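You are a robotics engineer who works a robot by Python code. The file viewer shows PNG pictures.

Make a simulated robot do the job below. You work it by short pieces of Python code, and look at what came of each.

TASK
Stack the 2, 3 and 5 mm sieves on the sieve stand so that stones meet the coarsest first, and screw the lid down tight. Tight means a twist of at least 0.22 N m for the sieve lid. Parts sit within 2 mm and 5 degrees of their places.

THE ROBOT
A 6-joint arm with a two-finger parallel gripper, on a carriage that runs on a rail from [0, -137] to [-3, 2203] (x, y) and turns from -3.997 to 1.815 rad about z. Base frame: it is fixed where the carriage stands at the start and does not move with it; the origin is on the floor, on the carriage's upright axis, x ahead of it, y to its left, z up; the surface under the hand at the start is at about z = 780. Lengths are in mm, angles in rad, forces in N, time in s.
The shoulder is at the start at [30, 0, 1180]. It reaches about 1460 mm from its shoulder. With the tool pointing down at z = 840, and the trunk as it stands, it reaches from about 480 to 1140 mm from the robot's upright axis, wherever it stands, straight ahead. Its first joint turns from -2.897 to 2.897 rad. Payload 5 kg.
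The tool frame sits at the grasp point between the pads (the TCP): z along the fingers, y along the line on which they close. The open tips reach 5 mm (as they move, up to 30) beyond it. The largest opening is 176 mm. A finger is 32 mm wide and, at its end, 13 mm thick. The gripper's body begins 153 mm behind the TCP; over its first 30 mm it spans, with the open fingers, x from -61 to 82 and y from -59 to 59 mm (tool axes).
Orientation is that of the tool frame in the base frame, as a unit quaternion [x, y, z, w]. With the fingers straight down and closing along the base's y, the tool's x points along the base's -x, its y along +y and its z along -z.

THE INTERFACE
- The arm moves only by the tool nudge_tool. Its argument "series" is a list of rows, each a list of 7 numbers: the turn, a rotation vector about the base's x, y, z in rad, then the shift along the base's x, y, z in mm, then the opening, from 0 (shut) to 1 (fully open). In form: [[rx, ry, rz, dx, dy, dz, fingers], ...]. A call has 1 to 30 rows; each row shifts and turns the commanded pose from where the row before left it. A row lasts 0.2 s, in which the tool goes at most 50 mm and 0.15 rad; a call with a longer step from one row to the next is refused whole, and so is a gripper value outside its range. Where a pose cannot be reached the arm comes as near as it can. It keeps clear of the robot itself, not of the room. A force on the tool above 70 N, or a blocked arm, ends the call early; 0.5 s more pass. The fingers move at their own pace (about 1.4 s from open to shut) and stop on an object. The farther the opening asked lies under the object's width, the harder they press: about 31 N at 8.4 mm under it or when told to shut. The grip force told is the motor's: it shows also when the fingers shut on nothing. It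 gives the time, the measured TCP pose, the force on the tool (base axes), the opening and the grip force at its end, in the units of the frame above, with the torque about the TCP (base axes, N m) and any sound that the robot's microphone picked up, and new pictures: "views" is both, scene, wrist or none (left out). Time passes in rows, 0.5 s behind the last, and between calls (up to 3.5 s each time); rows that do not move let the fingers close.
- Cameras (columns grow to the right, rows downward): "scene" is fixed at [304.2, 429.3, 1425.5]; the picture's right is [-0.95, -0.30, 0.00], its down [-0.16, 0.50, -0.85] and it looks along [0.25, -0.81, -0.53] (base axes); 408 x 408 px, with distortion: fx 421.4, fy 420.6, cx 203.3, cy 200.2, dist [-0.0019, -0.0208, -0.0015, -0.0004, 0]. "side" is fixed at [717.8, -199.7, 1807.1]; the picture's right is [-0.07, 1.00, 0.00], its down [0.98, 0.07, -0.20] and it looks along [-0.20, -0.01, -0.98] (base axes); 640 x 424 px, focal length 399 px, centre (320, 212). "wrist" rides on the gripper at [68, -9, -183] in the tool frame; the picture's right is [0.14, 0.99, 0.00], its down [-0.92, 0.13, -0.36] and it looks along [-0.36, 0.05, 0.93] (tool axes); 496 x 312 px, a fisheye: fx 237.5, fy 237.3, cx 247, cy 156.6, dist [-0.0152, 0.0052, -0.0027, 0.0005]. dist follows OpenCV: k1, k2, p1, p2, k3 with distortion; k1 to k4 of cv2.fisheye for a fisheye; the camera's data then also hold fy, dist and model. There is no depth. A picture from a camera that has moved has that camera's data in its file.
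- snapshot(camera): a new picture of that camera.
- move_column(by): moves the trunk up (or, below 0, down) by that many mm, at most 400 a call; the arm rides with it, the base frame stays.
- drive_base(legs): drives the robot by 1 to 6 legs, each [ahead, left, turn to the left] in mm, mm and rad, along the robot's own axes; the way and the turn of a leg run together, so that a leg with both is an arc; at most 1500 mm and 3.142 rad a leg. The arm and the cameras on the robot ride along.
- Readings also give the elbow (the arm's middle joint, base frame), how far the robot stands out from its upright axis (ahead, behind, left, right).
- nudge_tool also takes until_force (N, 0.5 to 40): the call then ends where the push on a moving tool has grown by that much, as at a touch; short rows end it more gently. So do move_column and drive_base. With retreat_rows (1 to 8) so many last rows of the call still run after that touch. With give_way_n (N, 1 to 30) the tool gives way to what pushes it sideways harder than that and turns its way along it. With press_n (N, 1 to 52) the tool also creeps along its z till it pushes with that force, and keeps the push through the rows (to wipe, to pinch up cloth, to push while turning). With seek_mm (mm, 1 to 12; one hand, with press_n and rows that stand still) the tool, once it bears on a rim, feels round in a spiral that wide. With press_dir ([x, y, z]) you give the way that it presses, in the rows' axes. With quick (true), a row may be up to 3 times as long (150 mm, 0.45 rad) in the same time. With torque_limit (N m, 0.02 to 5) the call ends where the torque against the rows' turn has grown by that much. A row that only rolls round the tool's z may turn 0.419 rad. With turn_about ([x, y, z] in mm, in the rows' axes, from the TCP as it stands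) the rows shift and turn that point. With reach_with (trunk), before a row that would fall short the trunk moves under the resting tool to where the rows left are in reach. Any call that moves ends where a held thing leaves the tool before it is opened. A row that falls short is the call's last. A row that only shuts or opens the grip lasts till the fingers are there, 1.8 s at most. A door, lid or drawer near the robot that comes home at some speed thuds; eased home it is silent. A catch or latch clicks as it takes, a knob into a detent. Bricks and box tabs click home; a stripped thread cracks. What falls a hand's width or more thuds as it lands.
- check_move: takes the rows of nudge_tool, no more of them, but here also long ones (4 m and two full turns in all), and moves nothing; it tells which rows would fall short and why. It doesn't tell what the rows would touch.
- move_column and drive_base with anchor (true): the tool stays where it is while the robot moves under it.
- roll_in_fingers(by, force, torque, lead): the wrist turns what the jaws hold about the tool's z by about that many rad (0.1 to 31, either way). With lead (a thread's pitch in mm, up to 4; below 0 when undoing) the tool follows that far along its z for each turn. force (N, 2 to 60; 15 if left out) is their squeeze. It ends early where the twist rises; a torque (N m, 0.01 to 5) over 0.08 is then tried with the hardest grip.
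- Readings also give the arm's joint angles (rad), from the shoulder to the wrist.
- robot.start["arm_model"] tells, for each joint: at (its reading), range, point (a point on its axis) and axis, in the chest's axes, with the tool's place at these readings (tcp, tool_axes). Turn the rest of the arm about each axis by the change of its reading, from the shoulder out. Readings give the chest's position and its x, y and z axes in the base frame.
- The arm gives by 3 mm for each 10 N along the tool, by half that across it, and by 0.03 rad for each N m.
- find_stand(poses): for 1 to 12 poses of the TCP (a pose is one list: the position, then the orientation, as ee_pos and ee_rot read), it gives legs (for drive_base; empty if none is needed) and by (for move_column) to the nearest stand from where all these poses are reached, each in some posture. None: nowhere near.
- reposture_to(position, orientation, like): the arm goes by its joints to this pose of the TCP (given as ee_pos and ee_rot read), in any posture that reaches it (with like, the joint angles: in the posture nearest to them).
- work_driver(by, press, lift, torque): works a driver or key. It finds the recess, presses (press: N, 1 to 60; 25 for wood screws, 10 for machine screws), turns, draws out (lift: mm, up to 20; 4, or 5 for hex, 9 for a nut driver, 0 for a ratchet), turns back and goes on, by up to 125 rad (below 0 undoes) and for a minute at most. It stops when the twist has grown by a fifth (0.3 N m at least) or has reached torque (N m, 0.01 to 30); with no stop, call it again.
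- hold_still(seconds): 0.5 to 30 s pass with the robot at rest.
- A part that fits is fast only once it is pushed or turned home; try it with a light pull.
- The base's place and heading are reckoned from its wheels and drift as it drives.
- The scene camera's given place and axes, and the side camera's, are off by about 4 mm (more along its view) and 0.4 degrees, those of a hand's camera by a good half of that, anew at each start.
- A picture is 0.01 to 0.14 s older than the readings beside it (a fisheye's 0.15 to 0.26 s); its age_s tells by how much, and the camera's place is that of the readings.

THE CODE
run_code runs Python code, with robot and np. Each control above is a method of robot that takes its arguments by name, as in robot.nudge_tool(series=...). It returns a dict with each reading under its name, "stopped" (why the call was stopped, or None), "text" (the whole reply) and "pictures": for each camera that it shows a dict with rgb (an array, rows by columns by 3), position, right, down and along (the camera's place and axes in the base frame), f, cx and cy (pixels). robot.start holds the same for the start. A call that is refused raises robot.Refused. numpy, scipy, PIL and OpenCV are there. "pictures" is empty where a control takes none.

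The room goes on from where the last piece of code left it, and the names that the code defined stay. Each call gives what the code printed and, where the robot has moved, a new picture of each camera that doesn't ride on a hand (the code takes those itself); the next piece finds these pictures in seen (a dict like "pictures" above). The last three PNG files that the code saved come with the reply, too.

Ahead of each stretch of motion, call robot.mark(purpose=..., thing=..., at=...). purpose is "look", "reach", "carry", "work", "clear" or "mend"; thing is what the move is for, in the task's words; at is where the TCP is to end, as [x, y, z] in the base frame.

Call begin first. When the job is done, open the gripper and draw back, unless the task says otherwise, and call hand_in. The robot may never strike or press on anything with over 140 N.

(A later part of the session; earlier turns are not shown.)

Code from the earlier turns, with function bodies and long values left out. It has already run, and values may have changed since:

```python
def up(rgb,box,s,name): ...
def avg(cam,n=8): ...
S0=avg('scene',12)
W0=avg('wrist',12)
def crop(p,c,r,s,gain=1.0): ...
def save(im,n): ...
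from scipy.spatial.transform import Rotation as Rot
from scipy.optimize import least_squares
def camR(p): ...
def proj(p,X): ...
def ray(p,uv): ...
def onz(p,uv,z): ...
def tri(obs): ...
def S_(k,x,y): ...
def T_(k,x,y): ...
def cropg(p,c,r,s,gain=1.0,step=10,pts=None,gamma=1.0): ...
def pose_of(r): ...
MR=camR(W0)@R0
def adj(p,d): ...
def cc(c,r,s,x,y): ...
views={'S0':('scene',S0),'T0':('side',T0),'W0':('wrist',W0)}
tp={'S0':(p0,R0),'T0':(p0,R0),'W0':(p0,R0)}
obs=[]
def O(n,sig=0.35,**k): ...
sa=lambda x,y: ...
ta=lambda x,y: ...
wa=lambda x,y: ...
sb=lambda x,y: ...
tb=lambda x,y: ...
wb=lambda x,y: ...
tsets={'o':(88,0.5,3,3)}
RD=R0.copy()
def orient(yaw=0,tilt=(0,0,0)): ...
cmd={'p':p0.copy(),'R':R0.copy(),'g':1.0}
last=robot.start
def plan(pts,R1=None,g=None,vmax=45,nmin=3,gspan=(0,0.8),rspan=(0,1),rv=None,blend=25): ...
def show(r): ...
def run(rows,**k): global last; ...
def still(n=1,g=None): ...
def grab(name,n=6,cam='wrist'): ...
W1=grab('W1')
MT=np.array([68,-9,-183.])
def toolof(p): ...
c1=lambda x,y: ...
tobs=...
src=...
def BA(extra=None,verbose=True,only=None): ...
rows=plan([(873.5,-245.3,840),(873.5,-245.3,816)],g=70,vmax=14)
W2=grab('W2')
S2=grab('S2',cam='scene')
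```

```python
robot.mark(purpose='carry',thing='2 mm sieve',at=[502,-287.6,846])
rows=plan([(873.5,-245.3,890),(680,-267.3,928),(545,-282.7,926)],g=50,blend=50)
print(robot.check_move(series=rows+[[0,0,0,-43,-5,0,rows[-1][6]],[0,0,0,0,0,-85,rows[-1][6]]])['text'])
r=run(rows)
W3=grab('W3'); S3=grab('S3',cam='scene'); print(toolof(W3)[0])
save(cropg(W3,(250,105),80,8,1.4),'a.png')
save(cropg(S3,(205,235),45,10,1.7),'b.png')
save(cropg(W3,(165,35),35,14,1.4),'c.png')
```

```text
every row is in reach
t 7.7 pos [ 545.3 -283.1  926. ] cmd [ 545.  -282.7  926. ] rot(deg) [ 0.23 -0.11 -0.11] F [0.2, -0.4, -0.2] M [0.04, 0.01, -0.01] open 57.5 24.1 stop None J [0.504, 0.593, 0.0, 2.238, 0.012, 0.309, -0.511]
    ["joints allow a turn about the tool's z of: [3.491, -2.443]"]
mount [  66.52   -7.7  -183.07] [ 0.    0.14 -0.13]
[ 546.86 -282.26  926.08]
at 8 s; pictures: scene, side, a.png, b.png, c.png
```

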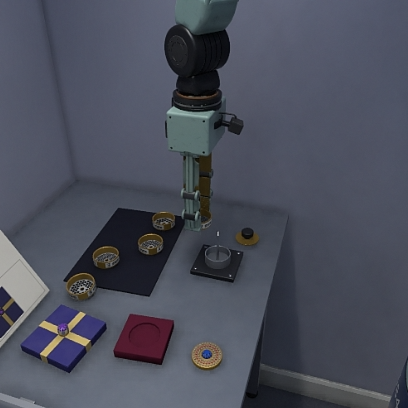

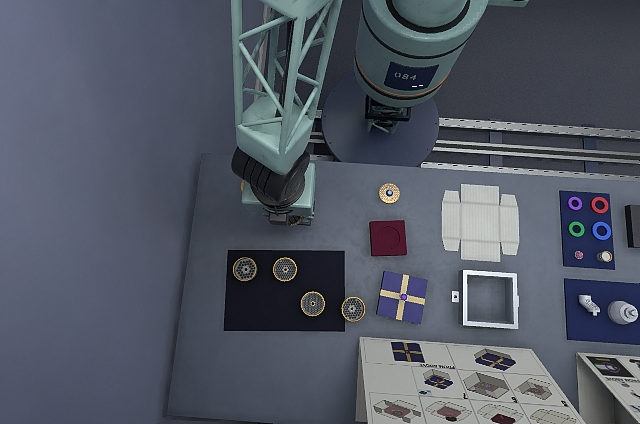

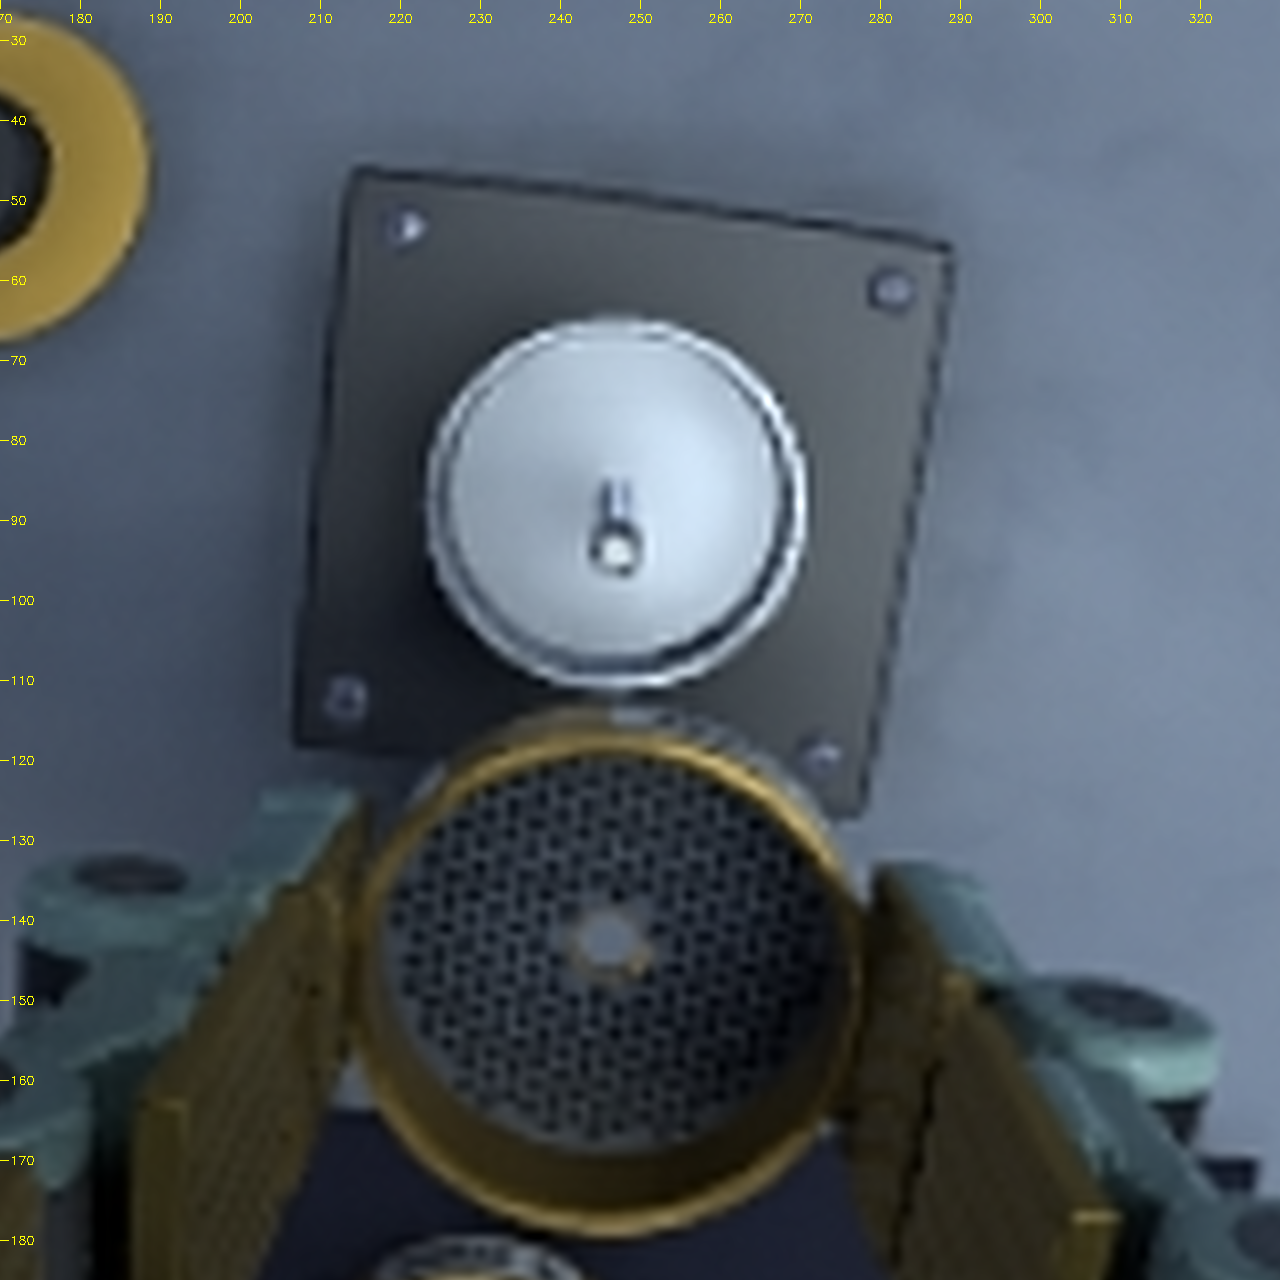

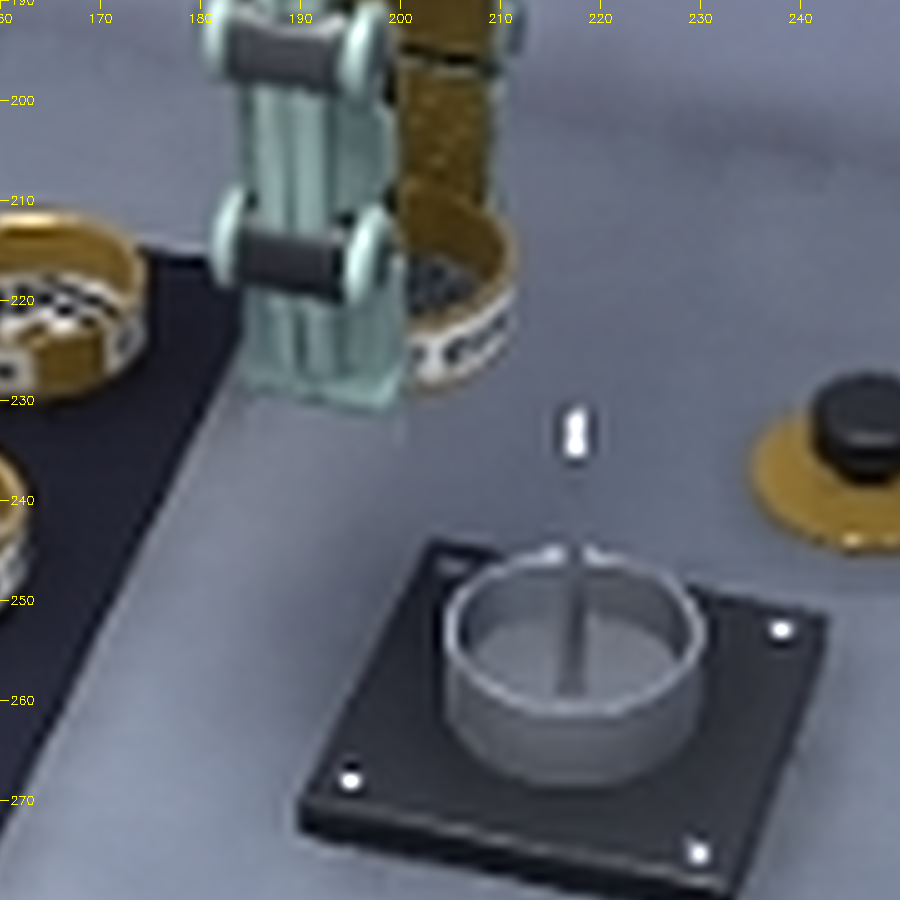

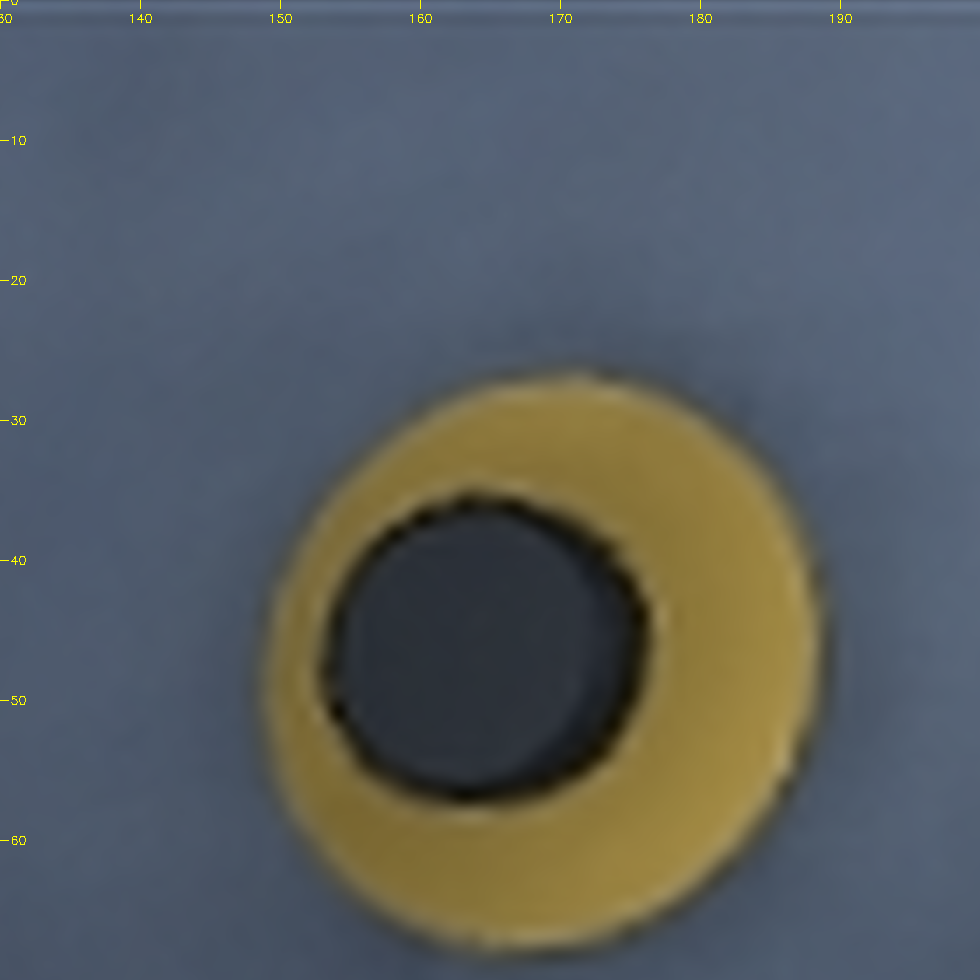

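```python
c3=lambda x,y:cc((250,105),80,8,x,y)
O('s1',W3=c3(406,226));O('s2',W3=c3(891,290));O('s3',W3=c3(820,756));O('s4',W3=c3(345,699))
O('top',0.25,W3=c3(617,552));O('pan',0.25,W3=c3(616.5,503))
O('lid',W3=cc((165,35),35,14,545,663));O('knob',0.5,W3=cc((165,35),35,14,466,648))
O('hE',0.5,W2=(246.1,142.9)); O('rE',0.5,W2=(246.1,148.1))
D,X,Tt,DV=BA()
def cam(v): 
    k,p=views[v]; q=adj(p,D[k]); return adj(q,DV[v]) if v in DV else q
def intool(v,uv,zt):
    p=views[v][1]; t,R=toolof(p); q=adj(p,D['wrist']); o=R.T@(q['position']-t); d=R.T@ray(q,uv); return o+d*(zt-o[2])/d[2]
def truetool(v):
    return toolof(adj(views[v][1],DV[v]))
for v in DV: print(v,truetool(v)[0],np.degrees(Rot.from_matrix(truetool(v)[1]@RD.T).as_rotvec()))
zh=816.2-X['hE'][2]
h=intool('W3',(246.1,142.9),zh); print('hole',h,'rim',intool('W3',(246.1,148.1),zh-16))
print('top',intool('W3',c3(617,552),926-X['top'][2]),'pan',intool('W3',c3(616.5,503),926-X['pan'][2]))
```

```text
cost 54.04104094936882 143
scene [-1.97  0.7   1.15  0.24  0.14 -0.3 ] [2.09 2.37 1.86 0.13 0.12 0.1 ]
side [ 0.1   0.47 -0.63  0.02  0.07  0.2 ] [2.53 2.52 2.23 0.14 0.14 0.1 ]
wrist [-0.03 -1.35 -0.33  0.08 -0.12 -0.19] [0.47 0.73 1.63 0.12 0.11 0.09]
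foot [ 501.96 -287.18  798.68] [0.57 0.52 2.06]
hA [ 675.7  -391.59  791.87] [0.63 0.62 1.97]
hB [ 669.28 -291.98  791.88] [0.59 0.57 1.96]
hC [ 747.46 -216.64  791.88] [0.56 0.46 1.96]
hD [ 752.98 -118.86  790.29] [0.64 0.66 1.95]
hE [ 873.14 -245.05  787.97] [0.61 0.42 2.21]
knob [ 457.78 -400.81  807.2 ] [0.7  0.73 2.13]
lid [ 457.76 -400.8   786.59] [0.7  0.73 2.15]
m1 [ 828.88 -431.33  787.18] [0.76 0.91 1.99]
m2 [ 629.27 -444.53  787.18] [0.9  0.97 2.  ]
m3 [ 609.83 -145.33  787.16] [0.89 0.92 1.99]
m4 [ 808.84 -131.85  787.2 ] [0.74 0.76 1.99]
pan [ 501.93 -287.17  815.26] [0.57 0.52 2.02]
rA [ 675.71 -391.59  808.33] [0.63 0.62 1.96]
rB [ 669.28 -291.98  808.35] [0.59 0.57 1.96]
rC [ 747.45 -216.64  808.36] [0.56 0.47 1.96]
rD [ 753.12 -116.91  805.51] [0.7  0.7  1.96]
rE [ 873.13 -245.05  803.17] [0.61 0.42 2.16]
s1 [ 461.95 -326.44  794.62] [0.71 0.67 1.9 ]
s2 [ 461.58 -247.05  794.59] [0.71 0.66 1.9 ]
s3 [ 541.36 -246.75  794.64] [0.66 0.62 1.9 ]
s4 [ 541.82 -327.26  794.61] [0.66 0.63 1.9 ]
top [ 502.   -287.17  878.63] [0.56 0.51 2.05]
84 [16.19 41.76 23.91] [0.22 0.28 1.9 ]
o [15.6  88.31  0.8 ] [0.21 0.37 1.75]
W0 [ 0.17  0.19 -0.11  0.02 -0.02 -0.04]
W1 [ 0.08 -0.55 -0.07 -0.05 -0.01  0.01]
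W2 [-0.21  0.52  0.02  0.04  0.02  0.  ]
W3 [-0.11 -0.14 -0.01  0.02  0.01  0.02]
W0 [ 644.76 -399.12 1119.89] [ 0.04 -0.01 -0.03]
W1 [ 870.58 -245.08  860.4 ] [0.05 0.23 0.22]
W2 [ 874.14 -244.85  816.42] [-0.11  0.11  0.21]
W3 [ 546.79 -282.42  926.05] [ 0.13 -0.15 -0.26]
hole [ 1.18 -0.11 28.23] rim [ 1.63 -0.15 12.23]
top [44.57 -5.06 47.37] pan [ 45.33  -5.04 110.74]
at 8 s; pictures: none, as the robot has not moved
```

```python
rows=plan([(501.9,-287.5,921),(501.9,-287.5,911)],vmax=16,blend=10)
r=run(rows)
W4=grab('W4'); print(toolof(W4)[0])
save(np.hstack([cropg(W4,(247,135),60,6,1.5),cropg(W4,(246,143),12,30,1.5,step=2)]),'a.png')
```

```text
t 8.9 pos [ 500.7 -287.7  912.5] cmd [ 501.9 -287.5  911. ] rot(deg) [-0.11  0.11 -0.23] F [0.9, 0.0, -1.7] M [0.0, -0.05, 0.0] open 57.5 24.2 stop None J [0.548, 0.595, 0.0, 2.318, -0.005, 0.232, -0.539]
    ["joints allow a turn about the tool's z of: [3.491, -2.443]"]
mount [  66.43   -9.23 -183.15] [-0.18 -0.12 -0.04]
[ 501.63 -287.6   912.43]
at 9 s; pictures: scene, side, a.png
```

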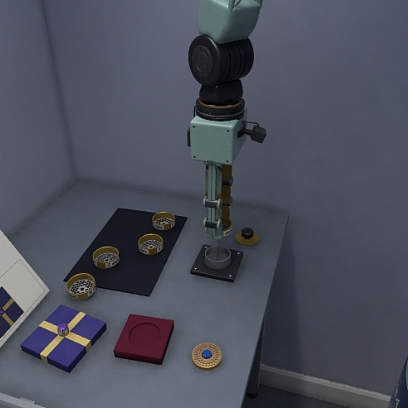

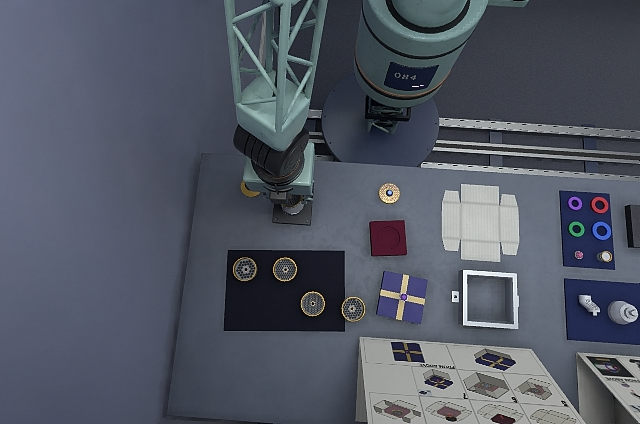

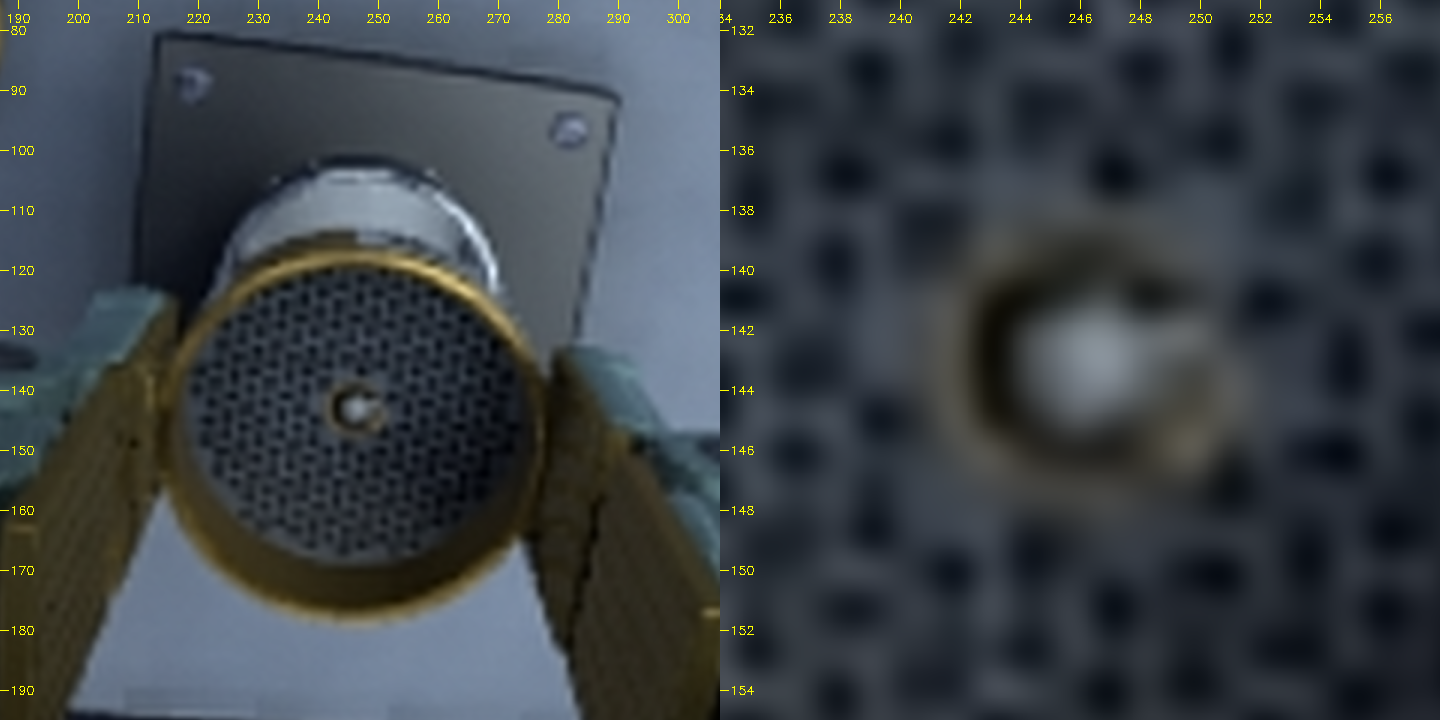

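```python
O('s1',W4=(218.9,88.8));O('s2',W4=(281.8,96.7));O('top',0.3,W4=(246.2,143.0))
D,X,Tt,DV=BA(only=['top','pan','hE','rE'])
t,R=truetool('W4'); zh=816.3-X['hE'][2]; h=intool('W4',(246.1,142.9),zh); print(t,np.degrees(Rot.from_matrix(R@RD.T).as_rotvec()),'hole',t+R@h,'need',X['top']-(t+R@h))
```

```text
cost 56.824546276492256 149
scene [-1.88  0.57  1.07  0.24  0.14 -0.28] [2.07 2.36 1.75 0.13 0.12 0.1 ]
side [ 0.08  0.48 -0.76  0.02  0.07  0.22] [2.53 2.52 2.19 0.14 0.14 0.1 ]
wrist [-0.07 -1.36 -0.23  0.08 -0.12 -0.18] [0.46 0.72 1.63 0.12 0.11 0.08]
hE [ 873.14 -245.06  787.84] [0.61 0.42 2.18]
pan [ 501.9  -287.26  815.23] [0.51 0.43 2.  ]
rE [ 873.13 -245.06  803.04] [0.61 0.42 2.13]
top [ 501.98 -287.26  879.02] [0.51 0.42 1.94]
84 [16.19 41.75 23.98] [0.22 0.27 1.89]
o [15.6  88.29  0.83] [0.21 0.37 1.74]
W0 [ 0.13  0.19 -0.16  0.01 -0.02 -0.03]
W1 [ 0.07 -0.57 -0.09 -0.05 -0.01  0.01]
W2 [-0.21  0.5   0.02  0.04  0.02  0.  ]
W3 [-0.17 -0.14 -0.09  0.01  0.02  0.03]
W4 [ 0.12  0.02  0.17  0.01 -0.01 -0.01]
[ 501.73 -287.41  912.3 ] [ 0.01  0.3  -0.23] hole [ 500.46 -287.5   883.84] need [ 1.52  0.25 -4.82]
at 9 s; pictures: none, as the robot has not moved
```

```python
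g=cmd['g']
rows=[[0,0,0,1.4,0.2,-1.5,g],[0,0,0,0,0,-2.5,g],[0,0,0,0,0,-3,g],[0,0,0,0,0,-4,g]]+[[0,0,0,0,0,-5,g]]*9+[[0,0,0,0,0,-3,g]]+[[0,0,0,0,0,-1.5,g]]*7
r=run(rows,until_force=5)
W5=grab('W5'); S5=grab('S5',cam='scene'); print(toolof(W5)[0])
save(np.hstack([cropg(W5,(247,135),60,6,1.5),cropg(S5,(217,245),30,12,1.7)]),'a.png')
```

```text
t 13.3 pos [ 502.4 -286.7  847.8] cmd [ 502.4 -286.7  847.8] rot(deg) [-0.11  0.23 -0.23] F [0.7, 1.0, -0.1] M [0.02, 0.0, 0.0] open 57.5 23.7 stop stopped in row 20: the force on the tool changed by as much as was asked; the commanded pose now lies on the row's line, as far along as the tool got J [0.546, 0.71, 0.0, 2.323, -0.009, 0.11, -0.534]
    ["joints allow a turn about the tool's z of: [3.665, -2.443]", "stopped in row 20: the force on the tool changed by as much as was asked; the commanded pose now lies on the row's line, as far along as the tool got"]
mount [  67.79  -10.84 -183.01] [ 0.05 -0.21  0.01]
[ 502.68 -287.82  847.87]
at 13 s; pictures: scene, side, a.png
```

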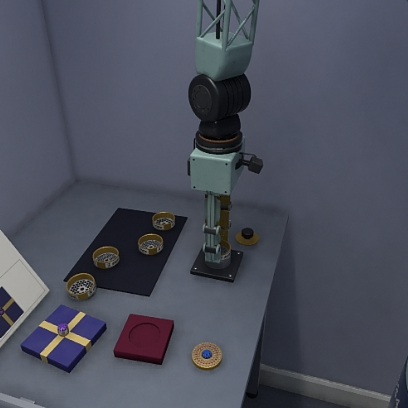

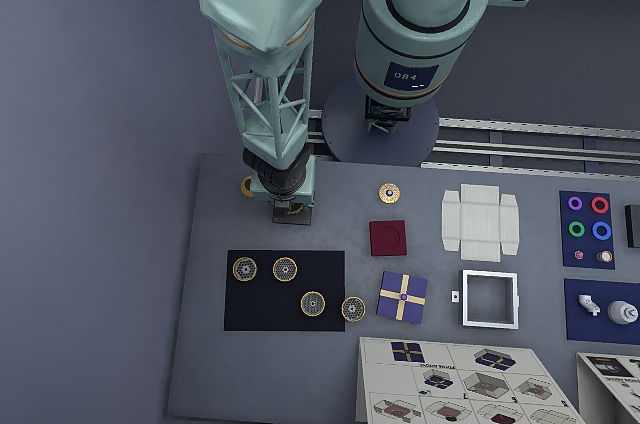

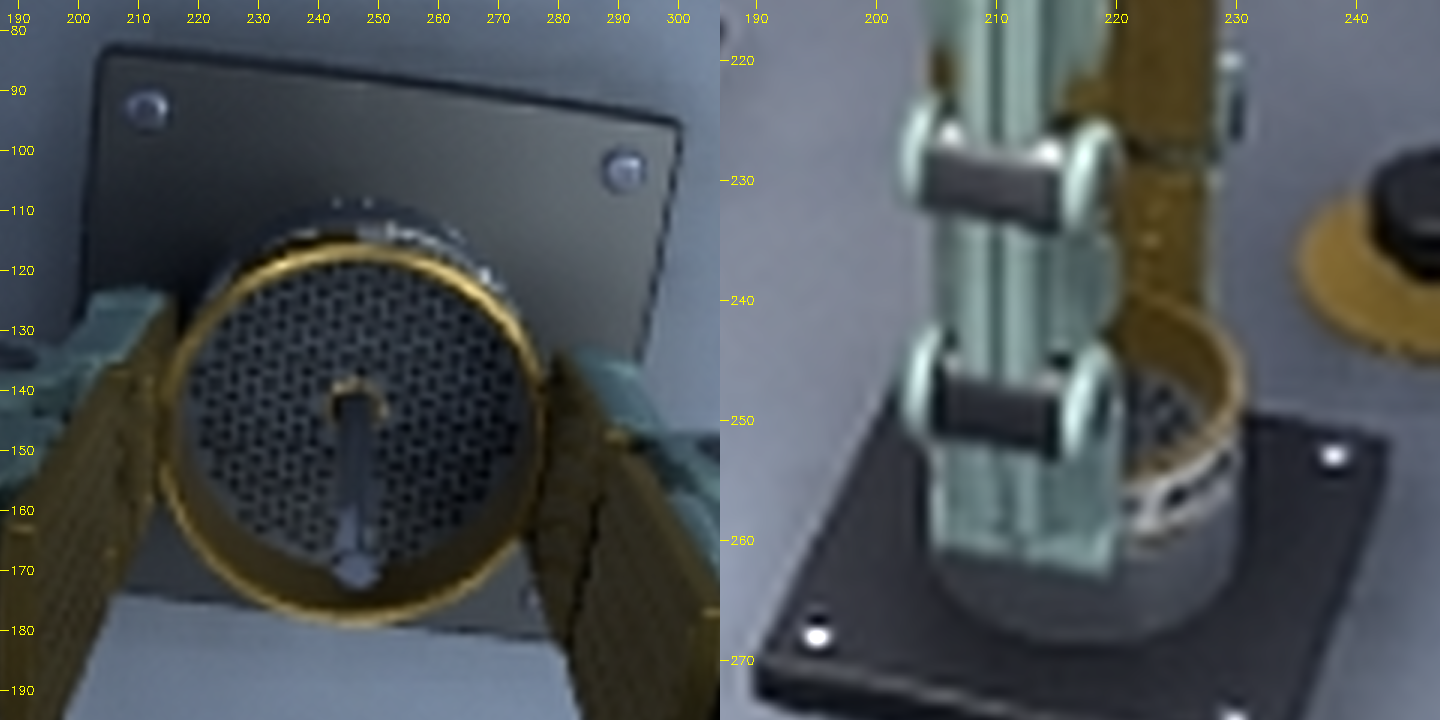

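```python
save(np.hstack([cropg(W4,(246,144),40,9,1.9),cropg(W5,(246,144),40,9,1.9)]),'a.png')
from scipy.ndimage import map_coordinates
def circ(c,r,tilt=(0,0),th=None):
    th=np.linspace(0,2*np.pi,72,endpoint=False) if th is None else th
    return np.array(c)+Rot.from_rotvec([tilt[0],tilt[1],0]).apply(np.stack([r*np.cos(th),r*np.sin(th),0*th],1))
def samp(p,uv): return np.stack([map_coordinates(p['f32'][...,k],[uv[:,1],uv[:,0]],order=3,mode='nearest') for k in range(3)],1)
def polar(q,c,r0=22,r1=36,tilt=(0,0),s=12,gain=1.8):
    rs=np.arange(r0,r1,1/s); th=np.radians(np.arange(0,360,.25))
    P_=np.concatenate([circ(c,r,tilt,th) for r in rs]); im=np.clip(samp(q,proj(q,P_)).reshape(len(rs),len(th),3)*gain,0,255).astype(np.uint8)
    for r in(28,30): im[int((r-r0)*s),::8]=(255,0,0)
    return im
out=[]
for v in['W2','W4','W5']:
    p=views[v][1]; t,R=toolof(p); q=adj(p,D['wrist']); c=t+R@intool(v,(246.1,148.1),13.3); print(c); out.append(polar(q,c))
out.append(polar(cam('W1'),X['rE']))
save(np.vstack(out),'b.png')
```

```text
[ 872.19 -244.82  802.91]
[ 500.28 -287.71  899.13]
[ 501.36 -287.9   834.58]
at 13 s; pictures: a.png, b.png
```

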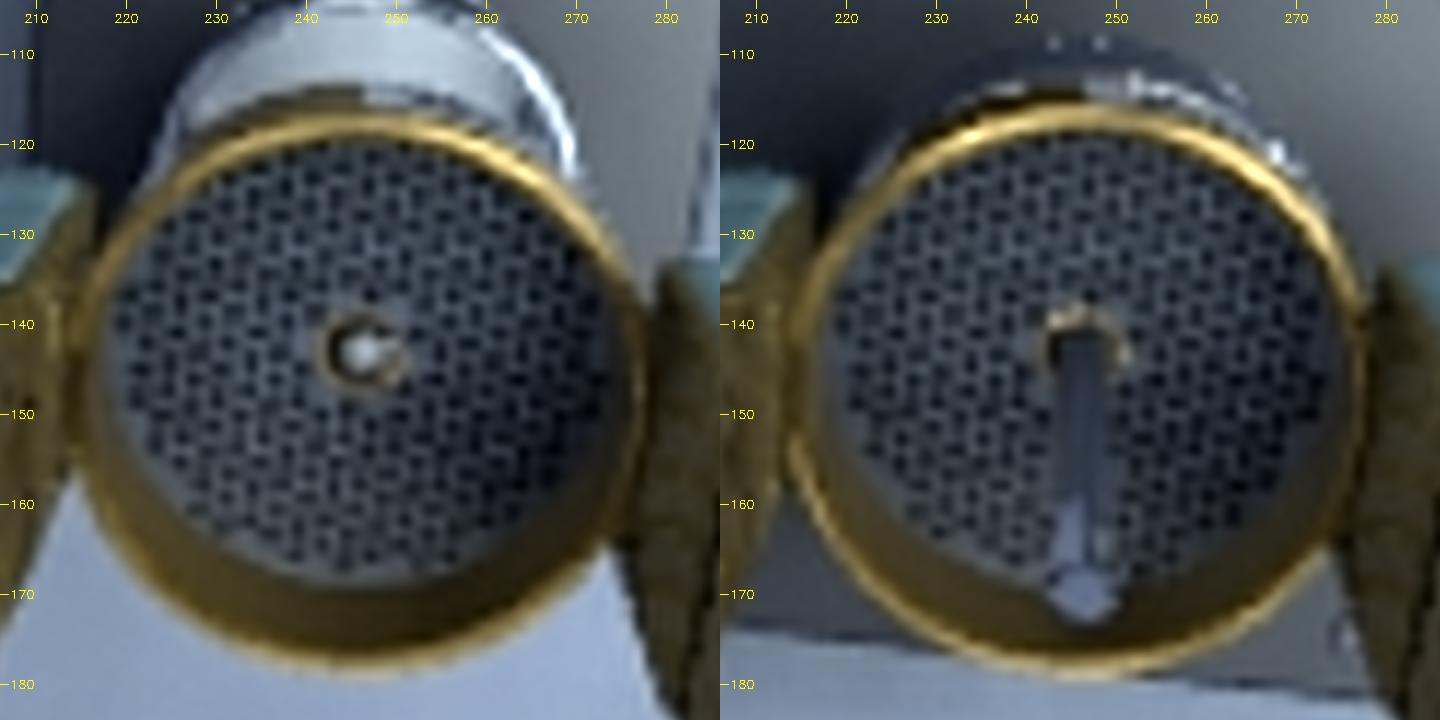

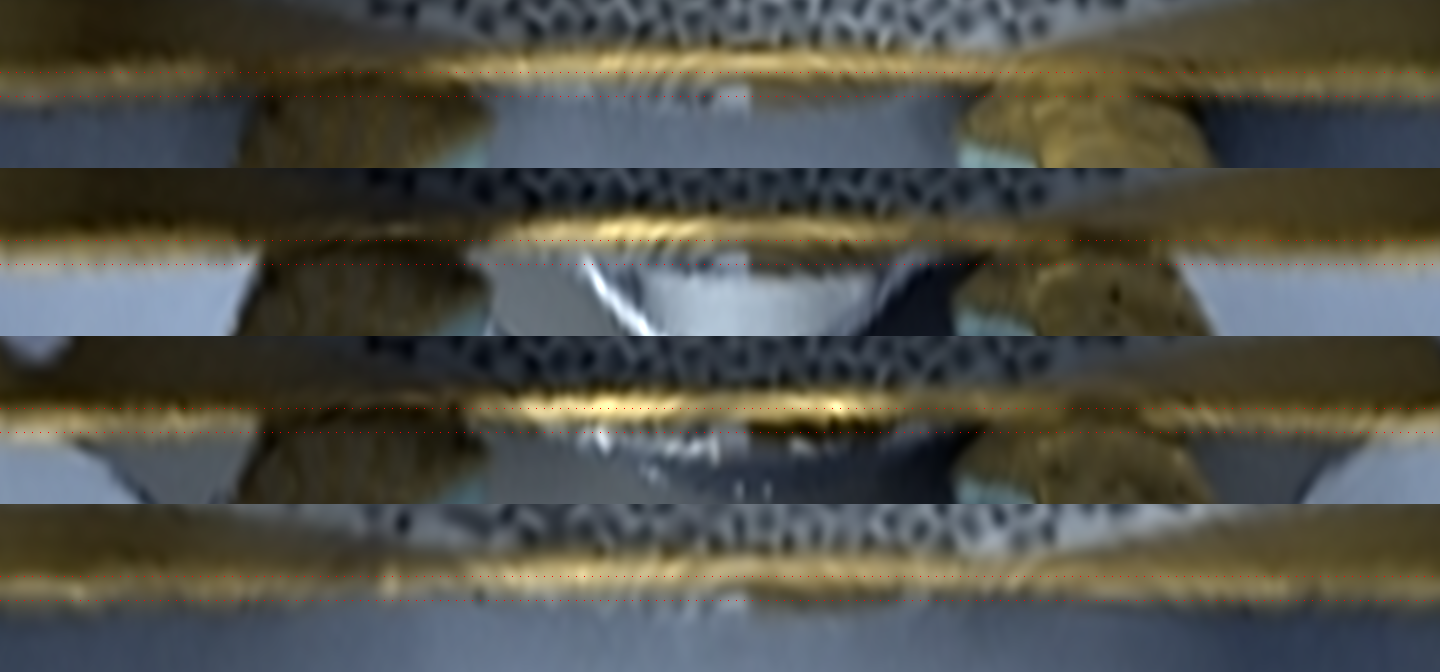

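```python
O('s1',W5=(211.4,93.0));O('s2',W5=(291.0,103.5));O('top',0.3,W5=(246.3,170.2))
# remove the perspective bias of ellipse centres in close views
def debias(n,v,r):
    q=cam(v); e=proj(q,circ(X[n],r,th=np.linspace(0,2*np.pi,720))); b=(e.max(0)+e.min(0))/2-proj(q,X[n])[0]
    for i,o in enumerate(obs):
        if o[0]==n and o[1]==v: obs[i]=(n,v,o[2]-b,o[3])
    print(n,v,b)
for n,v in [('rE','W1'),('rE','W2'),('rD','W1'),('pan','W3'),('lid','W3'),('rA','W0'),('rB','W0'),('rC','W0'),('rE','W0'),('pan','W0'),('lid','W0')]+[(n,'S0') for n in('rA','rB','rC','rD','rE','pan','lid')]: debias(n,v,29)
D,X,Tt,DV=BA()
t,R=truetool('W5'); print(t,np.degrees(Rot.from_matrix(R@RD.T).as_rotvec()))
t2,R2=truetool('W2'); h=R2.T@(X['hE']-t2); rm=R2.T@(X['rE']-t2); print(h,rm); h=intool('W5',(246.1,142.9),h[2]); print('hole',t+R@h,'rim',t+R@rm)
def over(p,q,c,r,s,circles,gain=1.7):
    return cropg(p,c,r,s,gain,pts=np.concatenate([proj(q,k) for k in circles]))
px,py,pz=X['pan']
save(np.hstack([over(S5,cam('S0'),(220,252),18,20,[circ((px,py,pz),30),circ((px,py,pz+18),30)]),over(S0,cam('S0'),(220,252),18,20,[circ((px,py,pz),30)])]),'a.png')
ex,ey,ez=X['rE'];cx_,cy_,cz=X['rC']
save(np.hstack([over(S0,cam('S0'),(66,241),18,20,[circ((ex,ey,ez),30),circ((ex,ey,ez-18),30)]),over(S0,cam('S0'),(106,257),18,20,[circ((cx_,cy_,cz),30),circ((cx_,cy_,cz-18),30)])]),'b.png')
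```

```text
rE W1 [ 0.   -0.85]
rE W2 [ 0.01 -1.41]
rD W1 [-1.21  0.12]
pan W3 [-0.01 -0.17]
lid W3 [0.55 0.15]
rA W0 [-0.   -0.15]
rB W0 [-0.14 -0.15]
rC W0 [-0.17 -0.22]
rE W0 [-0.09 -0.25]
pan W0 [-0.21  0.08]
lid W0 [-0.04  0.16]
rA S0 [-0.02  0.14]
rB S0 [-0.03  0.18]
rC S0 [-0.06  0.21]
rD S0 [-0.09  0.26]
rE S0 [-0.08  0.17]
pan S0 [0.01 0.21]
lid S0 [0.02 0.16]
cost 55.170134287371084 155
scene [-1.79  0.22  0.95  0.25  0.15 -0.28] [2.07 2.35 1.68 0.13 0.12 0.1 ]
side [ 0.13  0.48 -1.12  0.02  0.08  0.24] [2.52 2.52 2.16 0.14 0.14 0.1 ]
wrist [-0.05 -1.46  0.15  0.1  -0.12 -0.17] [0.45 0.72 1.63 0.11 0.11 0.08]
foot [ 502.11 -287.37  798.66] [0.47 0.37 2.02]
hA [ 675.91 -391.76  791.72] [0.6  0.57 1.92]
hB [ 669.43 -292.13  791.72] [0.57 0.52 1.91]
hC [ 747.6  -216.77  791.72] [0.55 0.43 1.91]
hD [ 753.09 -119.06  790.04] [0.63 0.61 1.91]
hE [ 873.42 -245.08  787.18] [0.61 0.42 2.15]
knob [ 457.93 -401.19  806.99] [0.59 0.6  2.09]
lid [ 457.91 -401.18  787.4 ] [0.59 0.6  2.12]
m1 [ 829.05 -431.34  786.98] [0.74 0.87 1.95]
m2 [ 629.48 -444.79  786.97] [0.86 0.92 1.96]
m3 [ 609.9  -145.56  786.96] [0.86 0.87 1.95]
m4 [ 808.93 -132.    787.  ] [0.74 0.73 1.95]
pan [ 502.08 -287.36  816.02] [0.48 0.38 1.98]
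rA [ 675.91 -391.75  808.88] [0.6  0.56 1.92]
rB [ 669.42 -292.13  808.9 ] [0.57 0.52 1.91]
rC [ 747.59 -216.77  808.91] [0.55 0.44 1.92]
rD [ 752.92 -116.7   806.75] [0.69 0.66 1.92]
rE [ 873.43 -245.07  804.37] [0.61 0.42 2.11]
s1 [ 462.02 -327.17  794.51] [0.53 0.47 1.84]
s2 [ 461.6  -247.21  794.48] [0.53 0.47 1.84]
s3 [ 541.45 -247.02  794.53] [0.59 0.52 1.85]
s4 [ 541.94 -327.5   794.5 ] [0.59 0.52 1.85]
top [ 502.14 -287.36  879.06] [0.47 0.36 1.85]
84 [16.17 41.68 23.93] [0.22 0.27 1.89]
o [15.58 88.16  0.85] [0.21 0.37 1.74]
W0 [ 0.08  0.18 -0.22  0.01 -0.01 -0.03]
W1 [ 0.05 -0.62 -0.08 -0.05 -0.01  0.01]
W2 [-0.24  0.35  0.02  0.03  0.02  0.  ]
W3 [-0.26 -0.12 -0.09  0.    0.02  0.03]
W4 [ 0.02  0.1   0.11  0.02 -0.   -0.01]
W5 [ 0.3  -0.04  0.2   0.01 -0.03 -0.01]
[ 502.68 -287.42  847.68] [ 0.11  0.2  -0.14]
[ 0.48 -0.1  29.17] [ 0.5  -0.13 11.98]
hole [ 501.69 -287.43  818.51] rim [ 502.13 -287.52  835.71]
at 13 s; pictures: a.png, b.png
```

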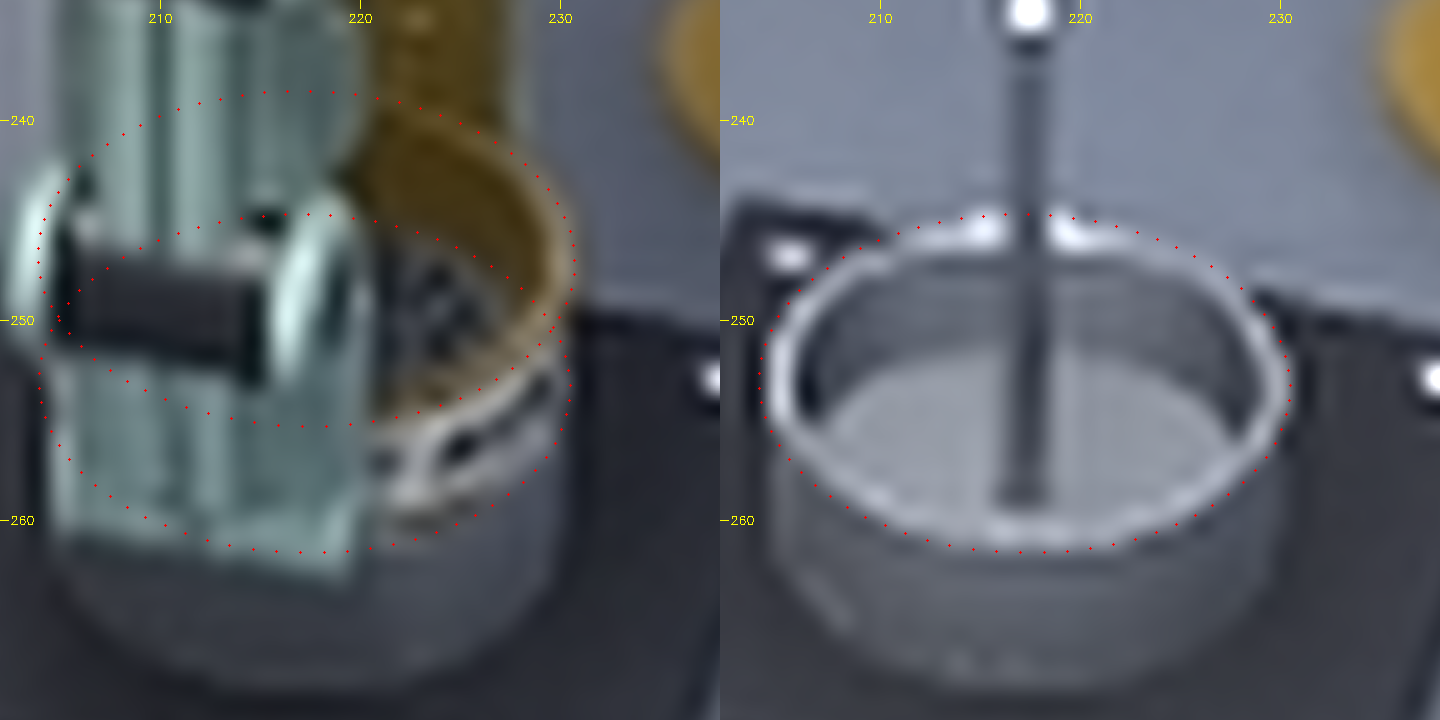

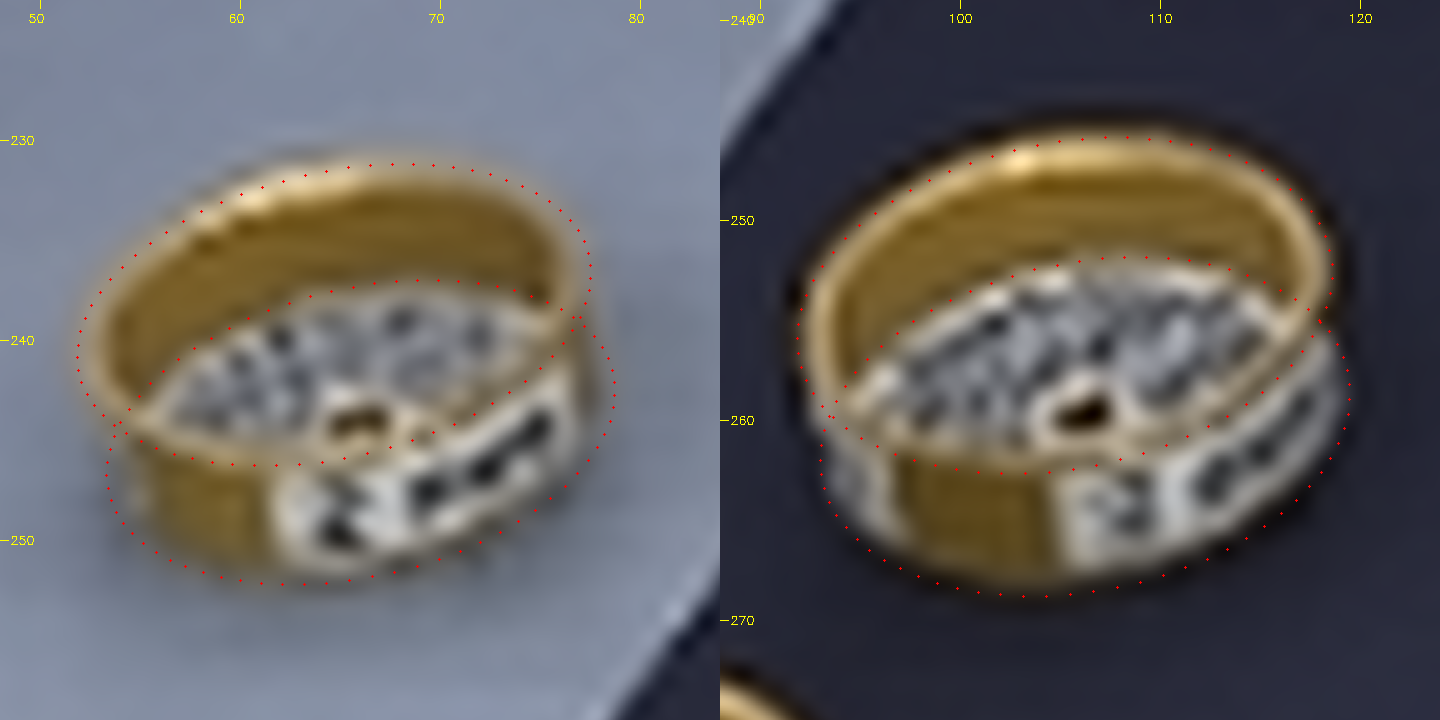

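```python
robot.mark(purpose='work',thing='2 mm sieve',at=[502,-287.3,846])
rows=[[0,0,0,-0.5,0,0,g]]*2+still(4)
r=run(rows,press_n=6)
W6=grab('W6'); S6=grab('S6',cam='scene'); print(toolof(W6)[0])
save(np.hstack([cropg(W4,(246,144),40,9,1.9),cropg(W6,(246,144),40,9,1.9)]),'a.png')
out=[]
for v in['W4','W5','W6']:
    p=views[v][1]; t,R=toolof(p); q=adj(p,D['wrist']); out.append(polar(q,t+R@rm))
save(np.vstack(out),'b.png')
```

```text
t 14.7 pos [ 501.5 -286.1  846.7] cmd [ 501.4 -286.7  847.8] rot(deg) [-0.11  0.11 -0.23] F [0.0, -0.4, 5.0] M [-0.06, 0.02, 0.02] open 57.5 23.6 stop None J [0.546, 0.712, 0.0, 2.325, -0.014, 0.105, -0.529]
    ['mean force: [-0.29, 0.08, 3.76]', "joints allow a turn about the tool's z of: [3.665, -2.443]"]
mount [  66.43  -10.33 -183.85] [ 0.11 -0.08 -0.11]
[ 503.38 -287.13  847.68]
at 15 s; pictures: scene, side, a.png, b.png
```

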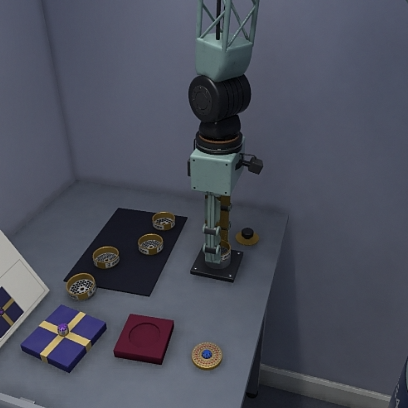

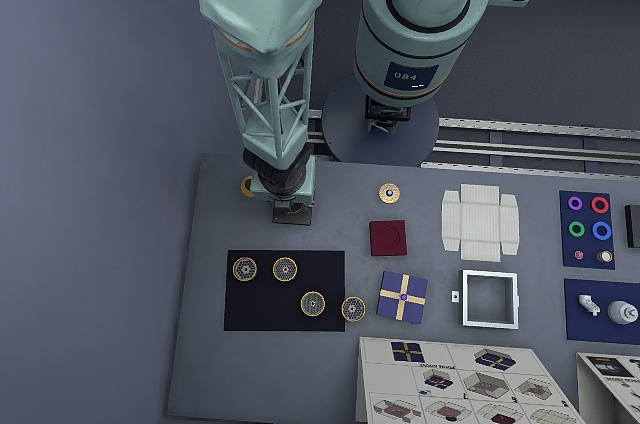

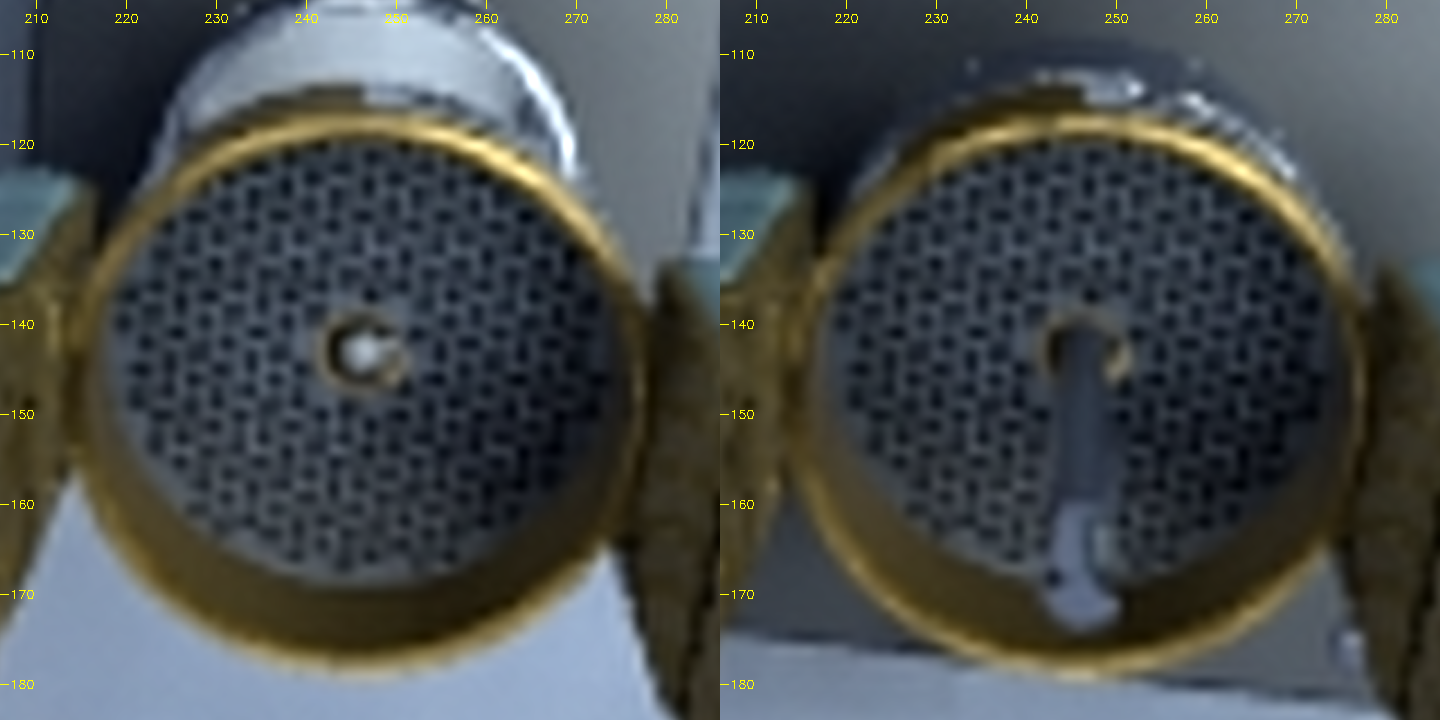

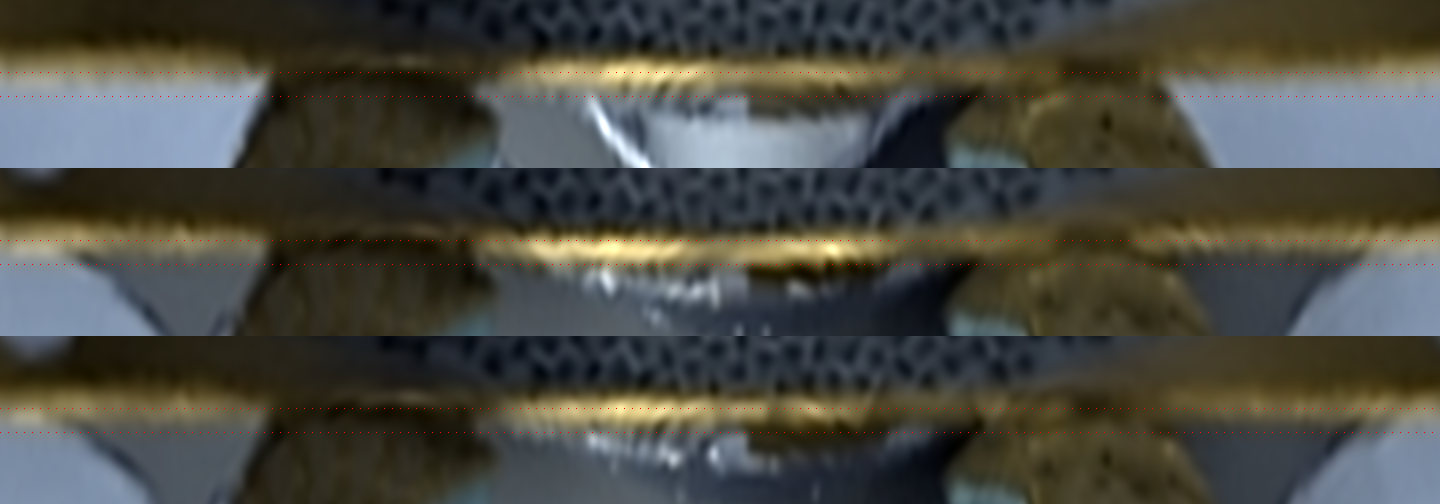

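```python
cmd['p']=np.array([502.3,-287.3,846.2]); cmd['R']=RD.copy()
robot.mark(purpose='clear',thing='2 mm sieve',at=[502.3,-287.3,885])
r=run(still(1,78))
rows=plan([(502.3,-287.3,895),(747.5,-216.8,885),(747.5,-216.8,848)],blend=30)
robot.mark(purpose='reach',thing='3 mm sieve',at=[747.5,-216.8,821])
print(np.round(np.cumsum(np.array(rows)[:,3:6],0)+cmd['p']))
r=run(rows)
W7=grab('W7'); S7=grab('S7',cam='scene'); print(toolof(W7)[0])
save(np.hstack([cropg(W7,(247,138),40,9,1.6),over(S7,cam('S0'),(220,250),18,20,[circ((px,py,pz),30),circ((px,py,pz+18),30)])]),'a.png')
save(cropg(W7,(350,150),55,10,1.6),'b.png')
```

```text
t 15.8 pos [ 501.4 -286.1  846.6] cmd [ 502.3 -287.3  846.2] rot(deg) [-0.11  0.11 -0.23] F [-1.1, 1.2, 0.6] M [-0.04, 0.0, -0.02] open 78.0 0.0 stop None J [0.546, 0.712, 0.0, 2.325, -0.012, 0.105, -0.531]
    ['mean force: [0.05, 0.16, 0.21]', "joints allow a turn about the tool's z of: [3.665, -2.443]"]
[[ 502. -287.  857.]
 [ 506. -286.  885.]
 [ 542. -276.  893.]
 [ 581. -265.  892.]
 [ 620. -253.  890.]
 [ 660. -242.  889.]
 [ 699. -231.  887.]
 [ 737. -220.  883.]
 [ 748. -217.  859.]
 [ 748. -217.  848.]]
t 18.2 pos [ 744.1 -217.2  847.4] cmd [ 747.5 -216.8  848. ] rot(deg) [0.   0.23 0.  ] F [-0.8, 0.3, -0.7] M [0.07, 0.02, 0.0] open 78.0 0.1 stop None J [0.295, 0.827, 0.0, 1.876, -0.005, 0.443, -0.288]
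    ["joints allow a turn about the tool's z of: [3.316, -2.618]"]
mount [  66.23   -9.3  -182.54] [-0.11  0.1  -0.2 ]
[ 745.57 -217.89  846.8 ]
at 18 s; pictures: scene, side, a.png, b.png
```

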